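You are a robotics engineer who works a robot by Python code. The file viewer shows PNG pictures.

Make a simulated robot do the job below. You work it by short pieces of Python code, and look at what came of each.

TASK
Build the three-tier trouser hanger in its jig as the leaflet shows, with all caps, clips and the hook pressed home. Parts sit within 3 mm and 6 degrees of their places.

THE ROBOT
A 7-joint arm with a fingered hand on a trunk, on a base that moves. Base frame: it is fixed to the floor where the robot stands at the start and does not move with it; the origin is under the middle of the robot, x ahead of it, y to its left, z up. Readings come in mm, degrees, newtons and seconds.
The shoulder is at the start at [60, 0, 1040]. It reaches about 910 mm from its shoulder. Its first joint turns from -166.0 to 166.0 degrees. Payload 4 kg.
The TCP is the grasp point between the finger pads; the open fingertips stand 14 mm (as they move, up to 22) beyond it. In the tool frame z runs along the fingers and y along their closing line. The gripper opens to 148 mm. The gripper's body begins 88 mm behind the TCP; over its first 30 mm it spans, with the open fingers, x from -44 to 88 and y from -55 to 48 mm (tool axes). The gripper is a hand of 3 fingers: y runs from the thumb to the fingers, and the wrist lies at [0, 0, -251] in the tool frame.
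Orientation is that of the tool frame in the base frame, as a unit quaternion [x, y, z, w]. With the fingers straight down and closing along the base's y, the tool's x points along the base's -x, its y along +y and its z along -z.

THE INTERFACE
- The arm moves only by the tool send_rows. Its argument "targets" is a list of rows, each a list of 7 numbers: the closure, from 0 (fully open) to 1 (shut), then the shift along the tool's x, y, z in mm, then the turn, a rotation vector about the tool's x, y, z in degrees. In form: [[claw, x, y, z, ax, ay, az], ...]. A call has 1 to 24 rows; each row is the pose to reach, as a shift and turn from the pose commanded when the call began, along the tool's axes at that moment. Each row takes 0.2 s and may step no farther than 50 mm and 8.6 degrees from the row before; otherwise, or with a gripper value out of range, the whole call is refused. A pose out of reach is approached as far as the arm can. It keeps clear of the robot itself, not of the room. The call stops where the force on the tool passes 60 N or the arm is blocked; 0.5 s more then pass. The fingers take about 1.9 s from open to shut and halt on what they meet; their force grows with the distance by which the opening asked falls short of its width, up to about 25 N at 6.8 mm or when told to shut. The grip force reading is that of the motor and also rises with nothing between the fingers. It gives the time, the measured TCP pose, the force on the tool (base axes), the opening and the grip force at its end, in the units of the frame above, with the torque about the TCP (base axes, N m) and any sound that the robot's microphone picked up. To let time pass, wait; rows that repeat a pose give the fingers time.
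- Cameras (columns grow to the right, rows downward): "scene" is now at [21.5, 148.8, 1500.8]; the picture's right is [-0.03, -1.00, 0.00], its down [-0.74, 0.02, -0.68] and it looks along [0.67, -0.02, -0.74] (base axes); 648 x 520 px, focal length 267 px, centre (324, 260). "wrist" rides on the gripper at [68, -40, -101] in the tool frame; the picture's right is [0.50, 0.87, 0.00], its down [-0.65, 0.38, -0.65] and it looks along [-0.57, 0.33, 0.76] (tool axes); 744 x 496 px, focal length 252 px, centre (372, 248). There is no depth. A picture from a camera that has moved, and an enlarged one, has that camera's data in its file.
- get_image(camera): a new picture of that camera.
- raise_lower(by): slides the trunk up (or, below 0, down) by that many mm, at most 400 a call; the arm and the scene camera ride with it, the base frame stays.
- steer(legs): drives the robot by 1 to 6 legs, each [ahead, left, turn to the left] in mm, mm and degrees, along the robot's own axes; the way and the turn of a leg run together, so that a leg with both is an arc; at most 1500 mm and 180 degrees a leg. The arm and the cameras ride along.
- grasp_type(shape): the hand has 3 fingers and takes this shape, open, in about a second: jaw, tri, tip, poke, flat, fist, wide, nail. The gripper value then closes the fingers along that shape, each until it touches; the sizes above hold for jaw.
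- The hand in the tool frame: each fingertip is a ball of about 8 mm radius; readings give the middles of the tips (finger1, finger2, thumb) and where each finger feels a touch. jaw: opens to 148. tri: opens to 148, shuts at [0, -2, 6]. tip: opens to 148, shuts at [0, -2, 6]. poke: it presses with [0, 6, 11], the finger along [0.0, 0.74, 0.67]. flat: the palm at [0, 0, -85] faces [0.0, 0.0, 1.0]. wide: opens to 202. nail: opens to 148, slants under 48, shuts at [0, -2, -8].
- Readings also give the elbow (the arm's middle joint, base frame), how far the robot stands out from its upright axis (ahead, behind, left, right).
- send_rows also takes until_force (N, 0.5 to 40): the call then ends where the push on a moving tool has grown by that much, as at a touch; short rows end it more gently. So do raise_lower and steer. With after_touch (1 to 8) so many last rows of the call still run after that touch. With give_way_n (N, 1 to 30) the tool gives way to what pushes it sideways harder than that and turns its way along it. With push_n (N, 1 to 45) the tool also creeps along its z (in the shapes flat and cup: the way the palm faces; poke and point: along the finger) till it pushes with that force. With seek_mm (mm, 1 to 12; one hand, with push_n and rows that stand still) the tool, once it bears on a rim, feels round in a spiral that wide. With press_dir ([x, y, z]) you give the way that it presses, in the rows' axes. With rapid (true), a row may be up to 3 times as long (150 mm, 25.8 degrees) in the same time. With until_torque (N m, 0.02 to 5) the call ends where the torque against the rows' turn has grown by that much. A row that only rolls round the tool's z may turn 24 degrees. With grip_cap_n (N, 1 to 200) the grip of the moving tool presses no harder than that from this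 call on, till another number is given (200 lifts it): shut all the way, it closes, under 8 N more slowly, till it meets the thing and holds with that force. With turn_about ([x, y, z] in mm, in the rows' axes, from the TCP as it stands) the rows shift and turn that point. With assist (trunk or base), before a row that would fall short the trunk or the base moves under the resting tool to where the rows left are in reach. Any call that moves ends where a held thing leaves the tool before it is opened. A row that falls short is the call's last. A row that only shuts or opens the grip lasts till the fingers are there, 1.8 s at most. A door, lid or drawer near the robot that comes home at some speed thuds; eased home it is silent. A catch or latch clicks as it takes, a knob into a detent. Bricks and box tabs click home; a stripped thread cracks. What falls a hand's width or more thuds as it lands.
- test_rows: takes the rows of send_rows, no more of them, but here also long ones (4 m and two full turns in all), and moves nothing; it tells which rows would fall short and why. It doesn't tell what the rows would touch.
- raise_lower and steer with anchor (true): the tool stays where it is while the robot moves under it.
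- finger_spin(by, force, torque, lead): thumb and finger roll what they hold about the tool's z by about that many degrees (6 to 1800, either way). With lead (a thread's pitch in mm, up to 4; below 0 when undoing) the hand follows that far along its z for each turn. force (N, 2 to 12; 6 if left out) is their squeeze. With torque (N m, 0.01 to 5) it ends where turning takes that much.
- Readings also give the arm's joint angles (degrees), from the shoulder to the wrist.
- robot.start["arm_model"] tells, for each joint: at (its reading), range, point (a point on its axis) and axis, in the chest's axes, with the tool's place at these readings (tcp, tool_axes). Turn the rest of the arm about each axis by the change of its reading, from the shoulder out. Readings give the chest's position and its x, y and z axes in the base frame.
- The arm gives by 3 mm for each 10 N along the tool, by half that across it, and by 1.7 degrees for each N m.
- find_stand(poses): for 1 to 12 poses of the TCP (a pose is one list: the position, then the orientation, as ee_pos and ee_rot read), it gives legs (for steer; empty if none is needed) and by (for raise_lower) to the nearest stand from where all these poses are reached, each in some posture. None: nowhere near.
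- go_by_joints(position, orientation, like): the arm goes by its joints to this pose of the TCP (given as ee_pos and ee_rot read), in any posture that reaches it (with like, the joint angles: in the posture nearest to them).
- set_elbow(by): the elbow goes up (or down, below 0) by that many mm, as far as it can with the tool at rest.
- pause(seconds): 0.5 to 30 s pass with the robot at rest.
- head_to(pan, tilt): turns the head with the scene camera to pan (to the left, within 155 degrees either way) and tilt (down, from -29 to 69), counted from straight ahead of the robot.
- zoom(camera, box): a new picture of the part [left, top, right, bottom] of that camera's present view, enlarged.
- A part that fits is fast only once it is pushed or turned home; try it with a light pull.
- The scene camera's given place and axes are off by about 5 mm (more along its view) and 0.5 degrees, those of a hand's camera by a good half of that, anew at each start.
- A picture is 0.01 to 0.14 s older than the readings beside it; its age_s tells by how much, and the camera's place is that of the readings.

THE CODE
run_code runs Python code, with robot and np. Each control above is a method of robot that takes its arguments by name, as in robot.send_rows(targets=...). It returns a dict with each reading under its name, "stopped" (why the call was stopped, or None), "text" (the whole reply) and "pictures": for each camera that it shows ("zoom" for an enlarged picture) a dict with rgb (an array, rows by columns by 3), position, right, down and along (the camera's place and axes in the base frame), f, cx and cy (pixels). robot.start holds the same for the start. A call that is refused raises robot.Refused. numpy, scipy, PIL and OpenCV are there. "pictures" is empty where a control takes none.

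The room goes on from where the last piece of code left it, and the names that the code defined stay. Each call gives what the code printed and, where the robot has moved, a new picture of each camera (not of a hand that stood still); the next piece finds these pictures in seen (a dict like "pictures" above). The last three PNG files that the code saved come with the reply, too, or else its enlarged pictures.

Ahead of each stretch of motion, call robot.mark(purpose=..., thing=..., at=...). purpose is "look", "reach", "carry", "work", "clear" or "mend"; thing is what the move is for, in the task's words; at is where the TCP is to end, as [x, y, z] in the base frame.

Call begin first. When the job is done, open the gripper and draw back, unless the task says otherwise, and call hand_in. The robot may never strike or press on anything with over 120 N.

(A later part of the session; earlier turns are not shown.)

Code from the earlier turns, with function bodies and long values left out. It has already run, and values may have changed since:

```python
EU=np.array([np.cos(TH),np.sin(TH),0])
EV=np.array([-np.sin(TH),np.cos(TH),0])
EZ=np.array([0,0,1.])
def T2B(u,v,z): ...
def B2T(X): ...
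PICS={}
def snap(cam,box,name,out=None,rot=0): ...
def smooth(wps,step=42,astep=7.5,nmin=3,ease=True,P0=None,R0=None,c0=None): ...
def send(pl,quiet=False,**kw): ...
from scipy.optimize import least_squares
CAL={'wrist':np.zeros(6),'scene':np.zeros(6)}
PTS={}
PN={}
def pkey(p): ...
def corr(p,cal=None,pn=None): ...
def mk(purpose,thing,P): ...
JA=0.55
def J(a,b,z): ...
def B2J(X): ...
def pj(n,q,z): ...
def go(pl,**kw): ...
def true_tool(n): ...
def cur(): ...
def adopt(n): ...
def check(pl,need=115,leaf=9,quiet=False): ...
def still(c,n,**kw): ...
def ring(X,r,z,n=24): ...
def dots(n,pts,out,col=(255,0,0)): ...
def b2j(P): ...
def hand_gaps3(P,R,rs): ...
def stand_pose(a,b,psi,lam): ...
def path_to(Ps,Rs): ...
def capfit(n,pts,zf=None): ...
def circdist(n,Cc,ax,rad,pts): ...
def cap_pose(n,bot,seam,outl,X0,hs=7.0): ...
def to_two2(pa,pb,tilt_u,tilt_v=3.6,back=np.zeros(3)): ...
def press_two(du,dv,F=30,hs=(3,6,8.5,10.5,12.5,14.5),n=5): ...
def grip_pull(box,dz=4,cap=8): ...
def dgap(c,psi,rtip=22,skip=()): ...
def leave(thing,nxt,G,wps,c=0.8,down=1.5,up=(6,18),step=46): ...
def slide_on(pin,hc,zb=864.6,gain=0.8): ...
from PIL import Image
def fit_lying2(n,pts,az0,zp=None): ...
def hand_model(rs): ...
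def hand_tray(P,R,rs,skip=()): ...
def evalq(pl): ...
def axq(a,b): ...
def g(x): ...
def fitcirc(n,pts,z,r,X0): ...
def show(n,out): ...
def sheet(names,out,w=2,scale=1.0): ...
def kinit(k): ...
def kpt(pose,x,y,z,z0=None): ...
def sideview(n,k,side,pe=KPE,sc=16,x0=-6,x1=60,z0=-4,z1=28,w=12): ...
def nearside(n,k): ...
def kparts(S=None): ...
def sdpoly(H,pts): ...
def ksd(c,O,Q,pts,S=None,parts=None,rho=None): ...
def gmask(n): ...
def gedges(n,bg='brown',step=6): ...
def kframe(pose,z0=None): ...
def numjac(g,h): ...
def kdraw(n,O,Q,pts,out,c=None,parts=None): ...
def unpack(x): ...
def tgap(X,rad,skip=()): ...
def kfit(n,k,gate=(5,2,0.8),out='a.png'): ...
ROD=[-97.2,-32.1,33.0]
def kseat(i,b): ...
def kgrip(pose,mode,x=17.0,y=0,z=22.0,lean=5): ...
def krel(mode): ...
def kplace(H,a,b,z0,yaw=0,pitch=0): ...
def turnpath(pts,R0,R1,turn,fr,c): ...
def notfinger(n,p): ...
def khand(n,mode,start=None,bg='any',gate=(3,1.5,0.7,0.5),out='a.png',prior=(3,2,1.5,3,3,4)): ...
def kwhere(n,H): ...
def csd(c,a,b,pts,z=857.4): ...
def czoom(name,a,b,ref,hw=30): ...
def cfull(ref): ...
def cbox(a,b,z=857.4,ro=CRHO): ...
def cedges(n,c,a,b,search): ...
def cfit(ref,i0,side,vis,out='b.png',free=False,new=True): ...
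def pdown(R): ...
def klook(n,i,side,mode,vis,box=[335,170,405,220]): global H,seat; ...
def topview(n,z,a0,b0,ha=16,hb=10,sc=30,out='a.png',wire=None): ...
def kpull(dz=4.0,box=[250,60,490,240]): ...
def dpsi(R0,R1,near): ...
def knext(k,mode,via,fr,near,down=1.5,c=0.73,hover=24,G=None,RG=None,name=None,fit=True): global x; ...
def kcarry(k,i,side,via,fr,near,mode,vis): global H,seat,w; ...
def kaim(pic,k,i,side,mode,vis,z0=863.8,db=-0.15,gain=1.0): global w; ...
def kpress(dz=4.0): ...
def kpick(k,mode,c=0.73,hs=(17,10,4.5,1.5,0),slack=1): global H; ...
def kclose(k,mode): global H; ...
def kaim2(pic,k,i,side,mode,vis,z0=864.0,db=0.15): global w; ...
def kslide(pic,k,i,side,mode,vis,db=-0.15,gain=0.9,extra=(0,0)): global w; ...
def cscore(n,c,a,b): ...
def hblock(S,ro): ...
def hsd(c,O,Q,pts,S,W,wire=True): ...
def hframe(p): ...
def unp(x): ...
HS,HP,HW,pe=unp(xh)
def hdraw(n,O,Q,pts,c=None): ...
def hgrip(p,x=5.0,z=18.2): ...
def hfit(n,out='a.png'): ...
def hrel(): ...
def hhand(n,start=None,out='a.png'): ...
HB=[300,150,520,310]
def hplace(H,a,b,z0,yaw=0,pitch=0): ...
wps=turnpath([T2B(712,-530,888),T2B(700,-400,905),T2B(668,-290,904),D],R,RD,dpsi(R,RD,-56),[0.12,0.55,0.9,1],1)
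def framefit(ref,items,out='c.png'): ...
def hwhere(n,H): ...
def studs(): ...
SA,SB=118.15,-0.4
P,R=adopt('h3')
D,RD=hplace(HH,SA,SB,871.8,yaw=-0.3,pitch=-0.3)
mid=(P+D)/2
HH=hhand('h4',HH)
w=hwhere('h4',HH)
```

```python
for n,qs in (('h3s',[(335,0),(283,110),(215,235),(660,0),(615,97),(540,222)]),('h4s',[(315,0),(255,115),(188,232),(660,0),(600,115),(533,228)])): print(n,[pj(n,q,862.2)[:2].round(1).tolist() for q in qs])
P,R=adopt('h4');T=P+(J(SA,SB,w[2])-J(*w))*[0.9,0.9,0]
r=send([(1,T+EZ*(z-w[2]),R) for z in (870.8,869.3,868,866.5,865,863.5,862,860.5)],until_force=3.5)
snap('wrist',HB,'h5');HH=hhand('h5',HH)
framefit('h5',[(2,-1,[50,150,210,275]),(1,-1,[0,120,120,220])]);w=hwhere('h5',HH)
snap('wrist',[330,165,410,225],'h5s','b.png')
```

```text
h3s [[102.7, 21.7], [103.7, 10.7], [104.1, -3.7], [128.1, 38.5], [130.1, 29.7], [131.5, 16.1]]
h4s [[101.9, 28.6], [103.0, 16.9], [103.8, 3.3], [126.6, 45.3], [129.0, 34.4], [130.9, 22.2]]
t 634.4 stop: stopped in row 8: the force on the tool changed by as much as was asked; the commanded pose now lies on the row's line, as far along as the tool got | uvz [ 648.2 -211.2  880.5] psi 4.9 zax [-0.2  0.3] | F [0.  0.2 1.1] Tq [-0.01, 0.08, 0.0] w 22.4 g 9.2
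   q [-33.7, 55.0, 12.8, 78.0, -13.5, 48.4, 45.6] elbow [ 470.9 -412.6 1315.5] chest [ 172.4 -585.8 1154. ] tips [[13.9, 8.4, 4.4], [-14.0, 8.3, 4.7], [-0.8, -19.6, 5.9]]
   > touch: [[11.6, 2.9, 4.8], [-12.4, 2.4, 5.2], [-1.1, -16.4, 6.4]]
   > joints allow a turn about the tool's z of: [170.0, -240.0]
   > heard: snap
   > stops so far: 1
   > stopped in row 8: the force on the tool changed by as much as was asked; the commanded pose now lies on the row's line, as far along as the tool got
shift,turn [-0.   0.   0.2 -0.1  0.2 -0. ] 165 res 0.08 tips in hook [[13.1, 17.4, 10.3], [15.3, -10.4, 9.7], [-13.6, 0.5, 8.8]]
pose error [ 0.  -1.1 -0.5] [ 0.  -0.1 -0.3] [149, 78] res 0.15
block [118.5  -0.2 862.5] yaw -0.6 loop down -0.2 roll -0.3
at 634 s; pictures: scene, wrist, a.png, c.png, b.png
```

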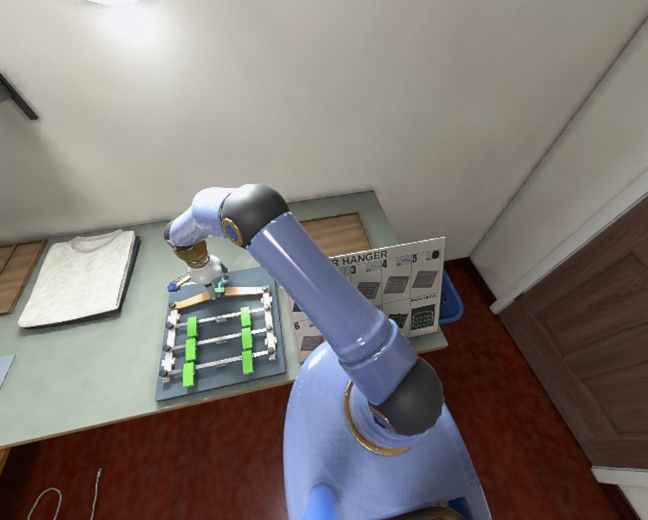

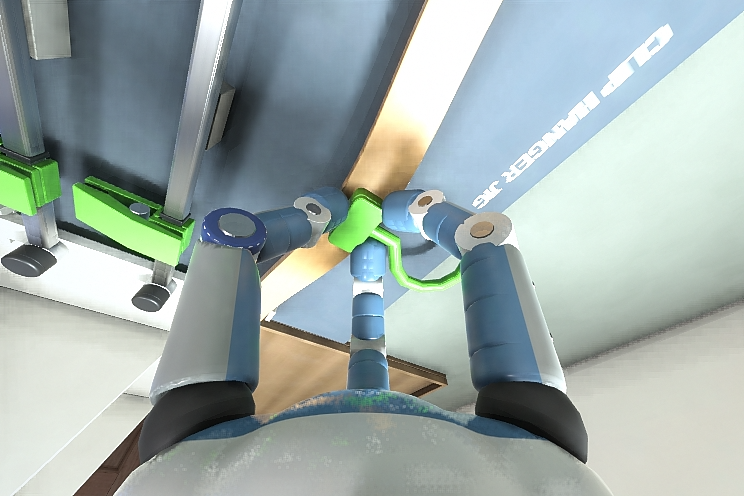

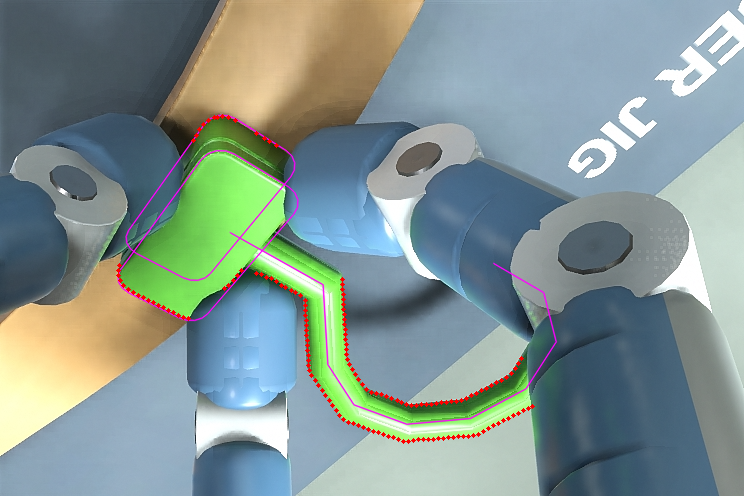

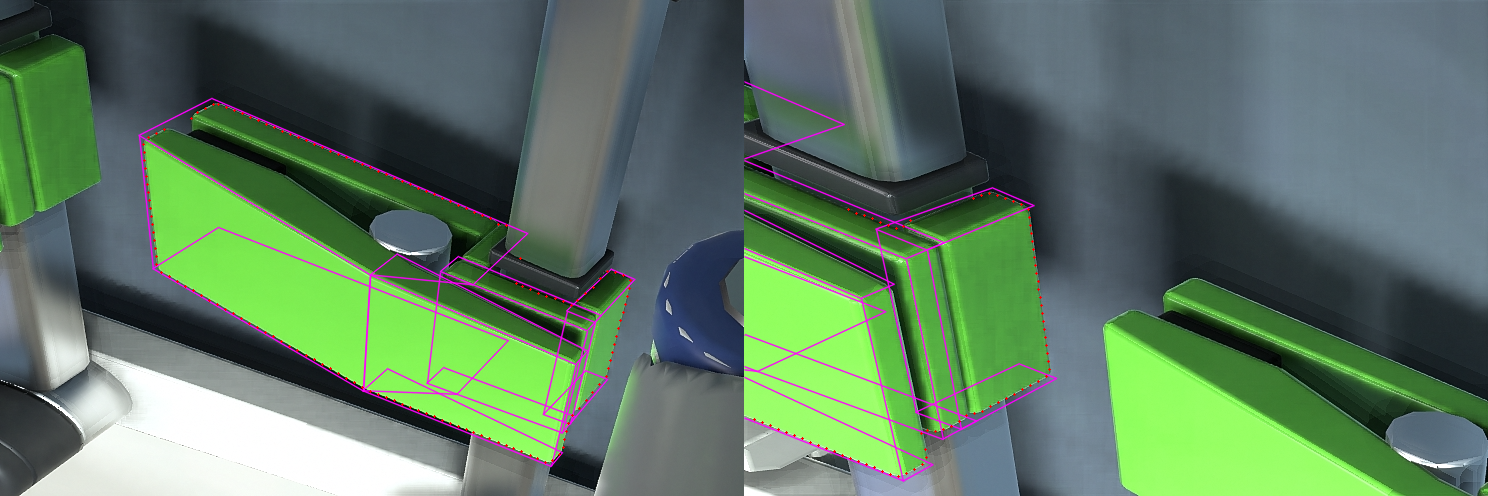

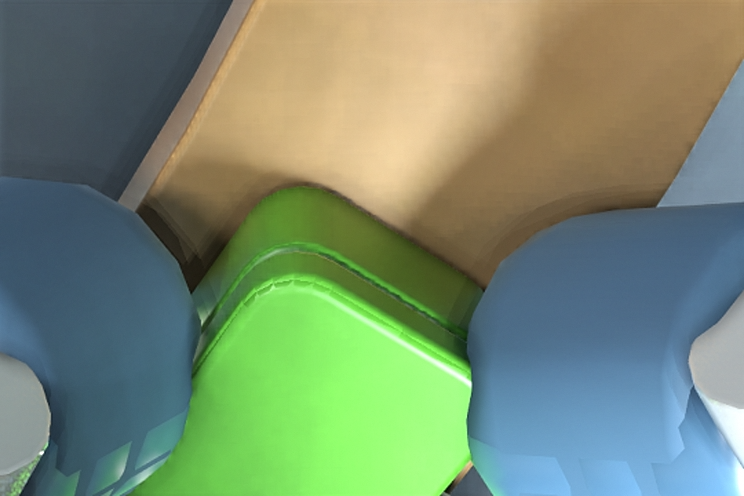

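```python
P,R=cur();mk('work','hook',P-EZ*1)
r=still(1,4,grip_cap_n=14,push_n=10,press_dir=pdown(R))
snap('wrist',[330,165,410,225],'h6s')
r=kpull(4.5,box=[180,50,450,230])
snap('wrist',[330,165,410,225],'h7s')
sheet(['pl0','pl1','h6s','h7s'],'a.png')
```

```text
t 635.4 stop: None | uvz [ 647.5 -211.4  879.4] psi 5.0 zax [-0.3  0.3] | F [-0.7 -0.5  9.5] Tq [-0.02, 0.19, -0.01] w 23.6 g 13.9
   q [-33.6, 55.3, 12.8, 77.7, -13.4, 48.6, 45.4] elbow [ 476.3 -412.6 1316.9] chest [ 172.  -586.4 1154.1] tips [[13.1, 7.9, 5.0], [-14.4, 7.5, 3.1], [0.5, -19.3, 4.5]]
   > mean force: [-0.18, -0.69, 7.46]
   > touch: [[12.3, 3.6, 6.4], [-13.5, 2.8, 4.3], [-1.2, -17.4, 7.5]]
   > joints allow a turn about the tool's z of: [170.0, -240.0]
   > stops so far: 1
t 636.3 stop: None | uvz [ 648.  -210.9  883. ] psi 4.9 zax [-0.1  0.3] | F [ 0.4 -0.2 -2.7] Tq [-0.01, -0.03, -0.04] w 23.3 g 14.6
   q [-33.7, 54.5, 12.7, 78.4, -13.5, 48.5, 45.6] elbow [ 469.7 -411.  1318.6] chest [ 172.5 -585.8 1154. ] tips [[13.1, 7.9, 5.0], [-13.4, 6.8, 5.7], [0.5, -19.3, 4.5]]
   > touch: [[11.4, 2.7, 5.4], [-13.4, 2.9, 5.0], [-0.4, -15.0, 4.4]]
   > joints allow a turn about the tool's z of: [170.0, -240.0]
   > stops so far: 1
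at 636 s; pictures: scene, wrist, a.png
```

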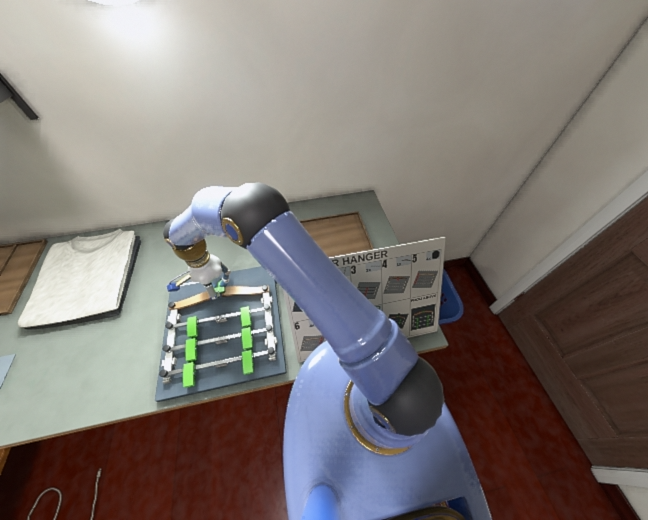

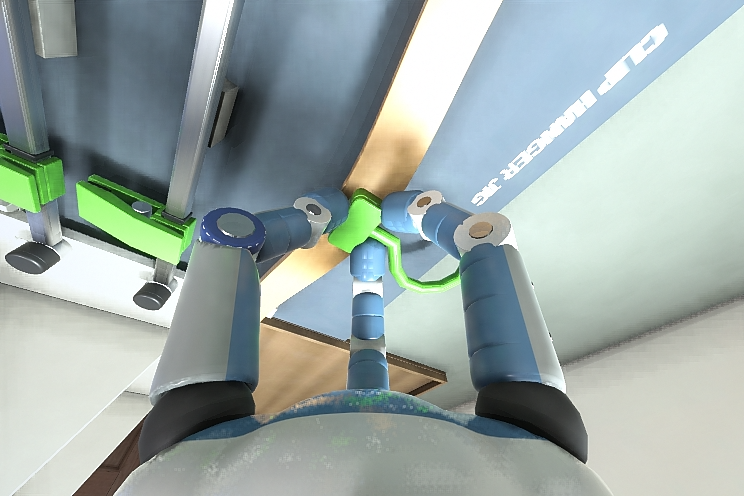

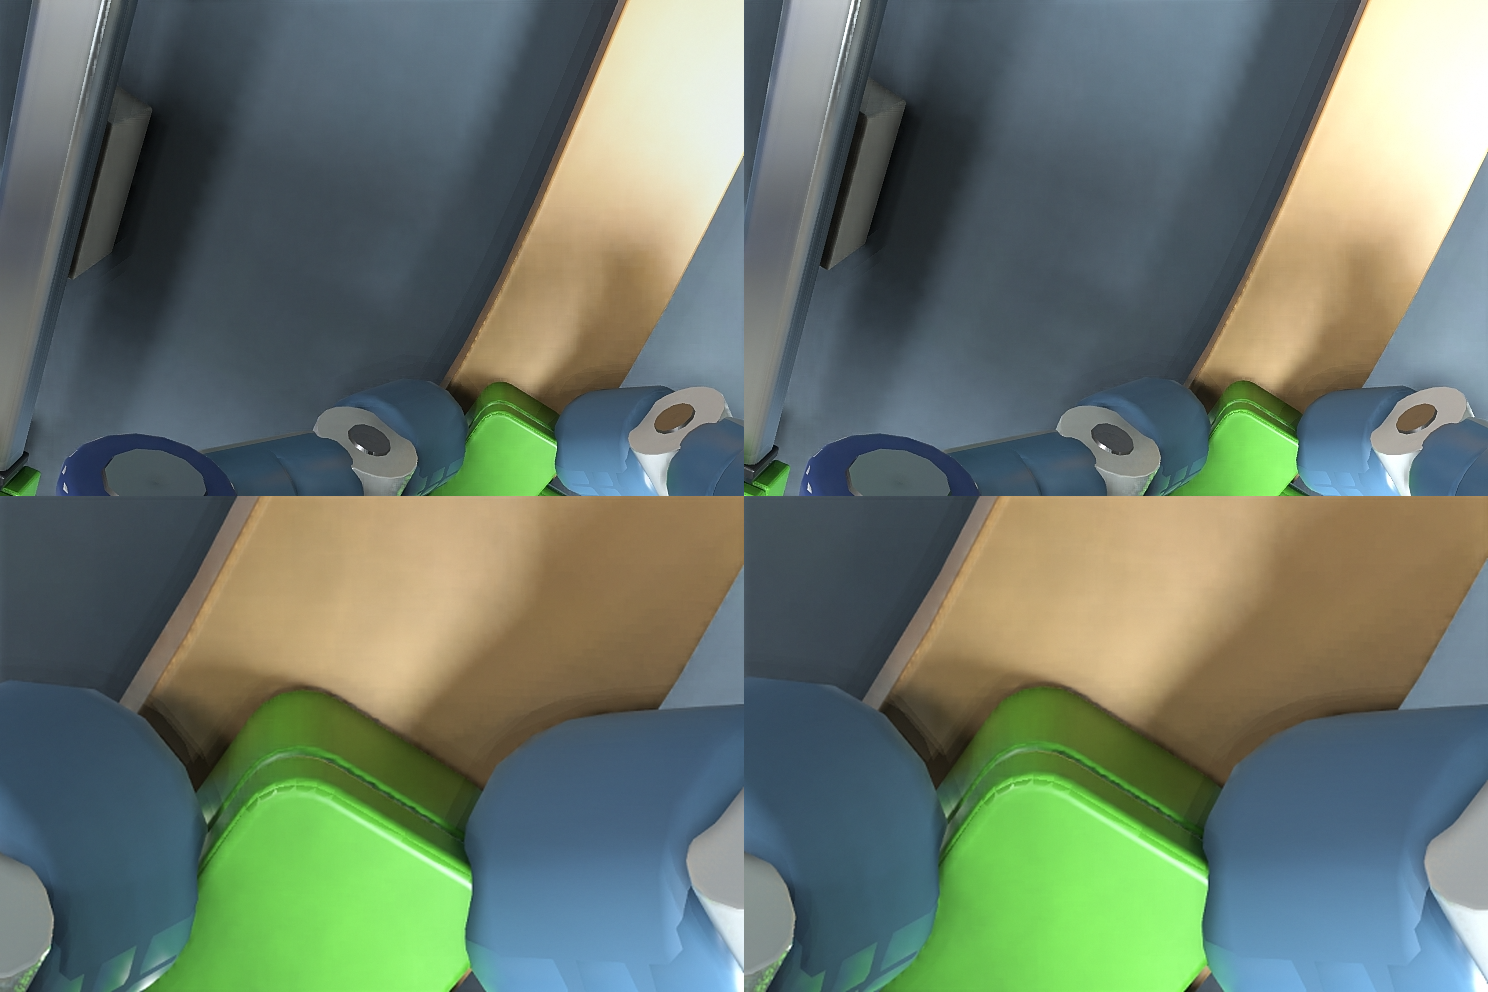

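```python
P,R=cur();E_=T2B(725,-365,1010)
mk('clear','hook',E_)
pre=[(0.72,P+EZ*h,R) for h in (5,22)]
rest=smooth([(0.35,T2B(665,-250,950),R),(0.0,E_,R)],step=40,P0=pre[-1][1],R0=R,c0=0.72)
assert check(pre+rest)
send([(1,P-EZ*2.2,R)],quiet=True)
r=still(0.72,2)
r=go(pre+rest,grip_cap_n=200)
snap('scene',[140,255,305,415],'fin1','a.png')
```

```text
rows 10 leaf gaps [164. 114. 131. 151. 115.] end swivel -9 end q [-14.  40.  15.  81. -10.  60.  26.] margins [130.  64. 132.  64. 151.  55. 127.] OK
t 639.1 stop: None | uvz [ 649.4 -211.3  881.1] psi 4.9 zax [-0.1  0.3] | F [-0.2 -0.7  0.1] Tq [-0.01, -0.01, -0.01] w 39.8 g 0.1
   q [-33.7, 54.7, 12.7, 78.1, -13.5, 48.5, 45.5] elbow [ 472.3 -414.6 1320.5] chest [ 172.5 -585.9 1154. ] tips [[23.7, 14.5, 5.9], [-23.8, 13.9, 5.9], [-0.2, -28.8, 6.5]]
   > mean force: [0.04, -0.12, -0.59]
   > joints allow a turn about the tool's z of: [170.0, -240.0]
   > stops so far: 1
rows 10 leaf gaps [165. 115. 131. 152. 115.] end swivel -9 end q [-14.  40.  15.  81. -10.  60.  26.] margins [130.  64. 132.  65. 151.  55. 126.] OK
t 641.6 stop: None | uvz [ 726.2 -362.8 1010.1] psi 4.9 zax [-0.1  0.3] | F [-0.5  0.1 -0.4] Tq [0.0, -0.03, -0.02] w 112.6 g 0.0
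   q [-14.8, 40.0, 13.8, 80.7, -9.7, 60.5, 25.7] elbow [ 465.1 -514.1 1389. ] chest [ 172.6 -585.9 1154. ] tips [[57.1, 33.2, 5.9], [-56.7, 32.6, 7.2], [0.1, -66.7, 7.4]]
   > joints allow a turn about the tool's z of: [180.0, -230.0]
   > stops so far: 1
   swivel -9 leaf gaps [199. 177. 137. 153. 116.]
at 642 s; pictures: scene, wrist, a.png
```

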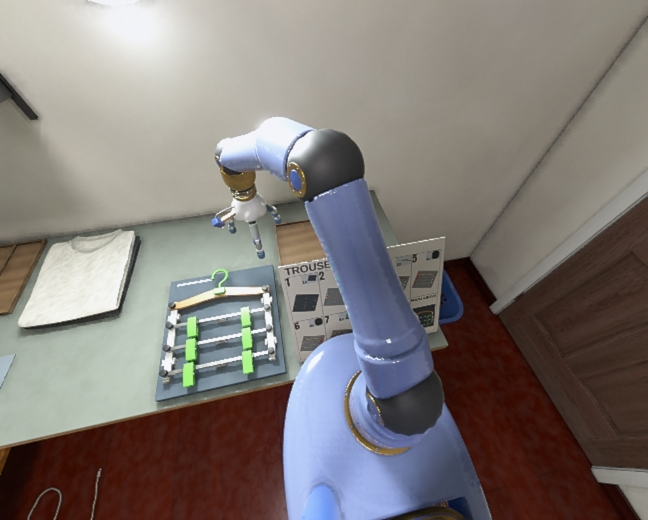

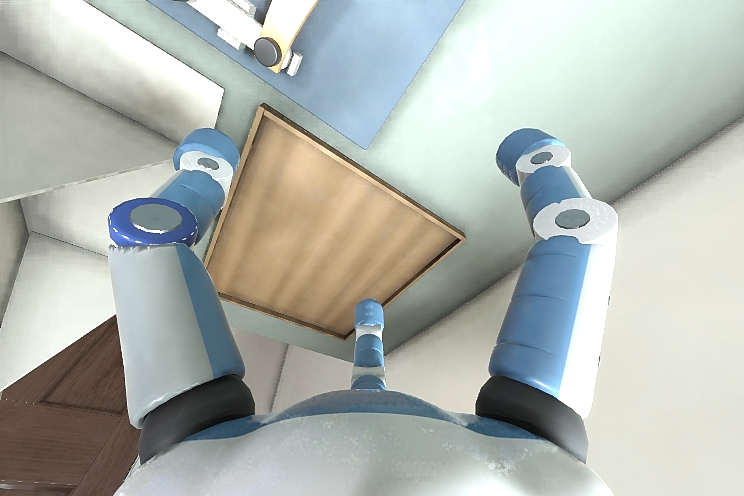

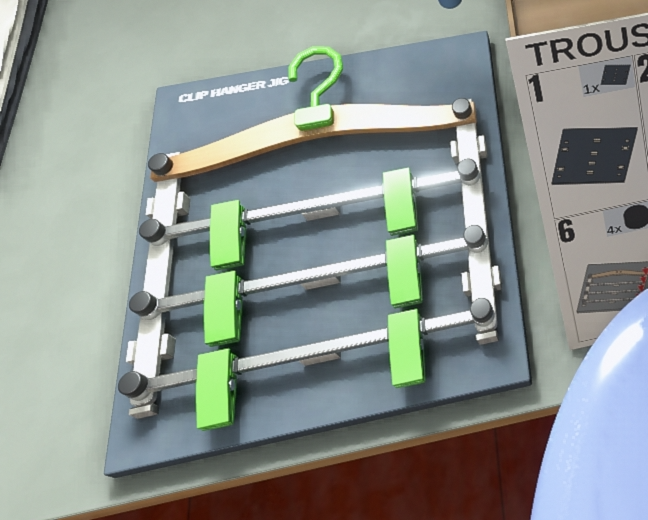

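```python
boxes={'fA':[152,292,212,340],'fB':[228,278,288,326],'fC':[148,345,208,393],'fD':[232,330,292,378],'fE':[196,262,246,302],'fF':[398,292,448,336]}
ims=[]
az=np.radians(180+JA);ex=np.cos(az)*EU+np.sin(az)*EV;Qk=np.column_stack([ex,np.cross(EZ,ex),EZ])
pts=[]
for k in ('L0','L1','L2','L3','R0','R1','R2','R3'): pts+=ring(PTS[k],8,874,16)
for i in range(3):
    for sd in (-1,1): pts+=[J(ROD[i]+11,75*sd,853.3)+Qk@np.array([x_,y_,z_]) for x_,z_ in ((0,19.4),(25,18),(54,10.8)) for y_ in (-12,12)]
pts+=[J(118+x_,y_,862.4+4.8) for x_,y_ in HW[1:]]
for n,b in boxes.items():
    snap('scene',b,n);dots(n,pts if n!='fF' else [],'t.png');ims.append(np.asarray(Image.open('t.png').resize((648,520))))
Image.fromarray(np.vstack([np.hstack(ims[0:2]),np.hstack(ims[2:4])])).save('a.png');Image.fromarray(np.hstack(ims[4:6])).save('b.png')
snap('wrist',[170,0,330,107],'fG','c.png')
import os;os.remove('t.png')
```

```text
at 642 s; pictures: a.png, b.png, c.png
```

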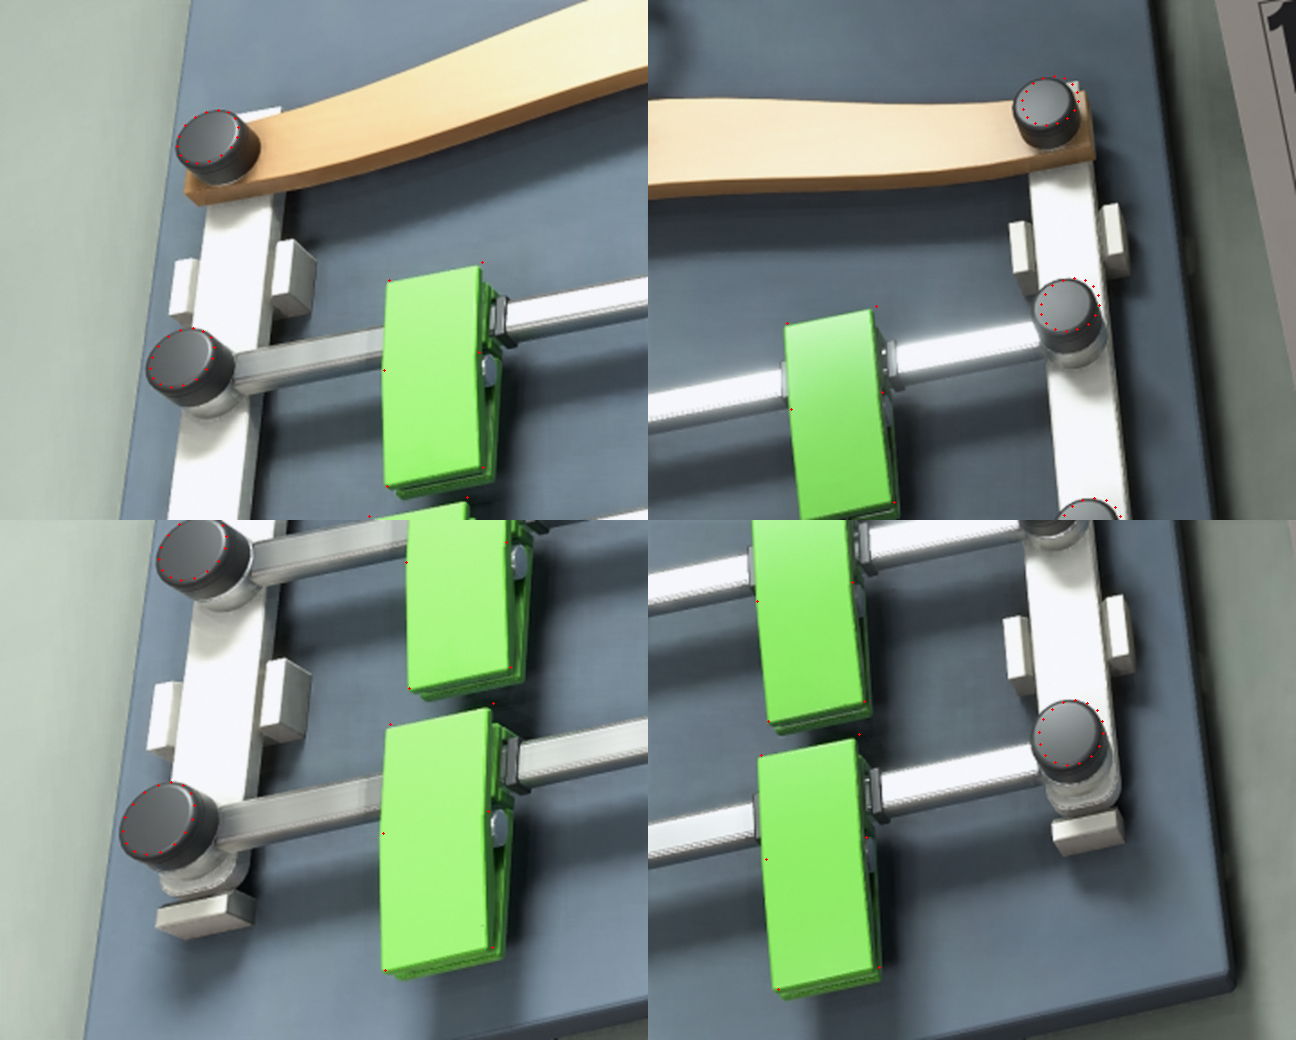

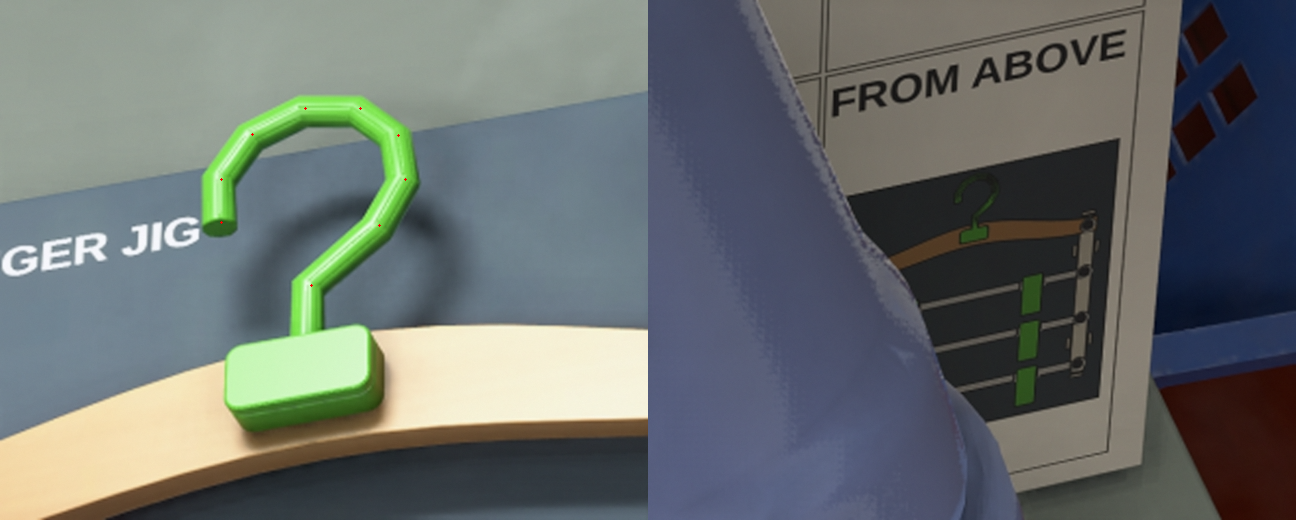

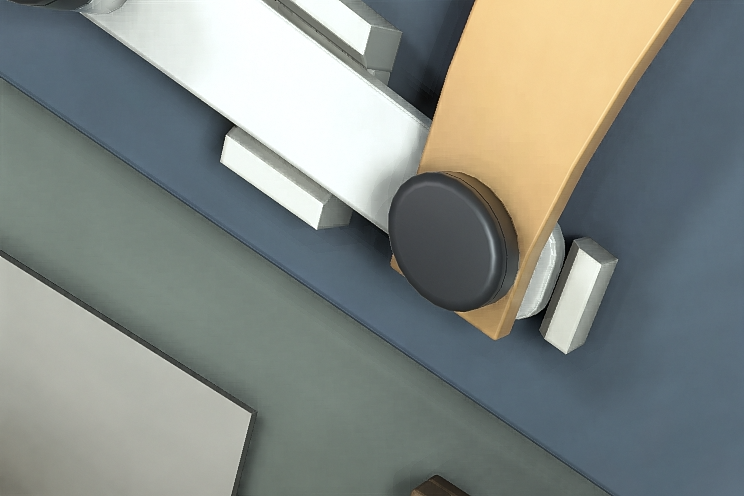

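Request:
hand_in()

```text
Handed in.
```

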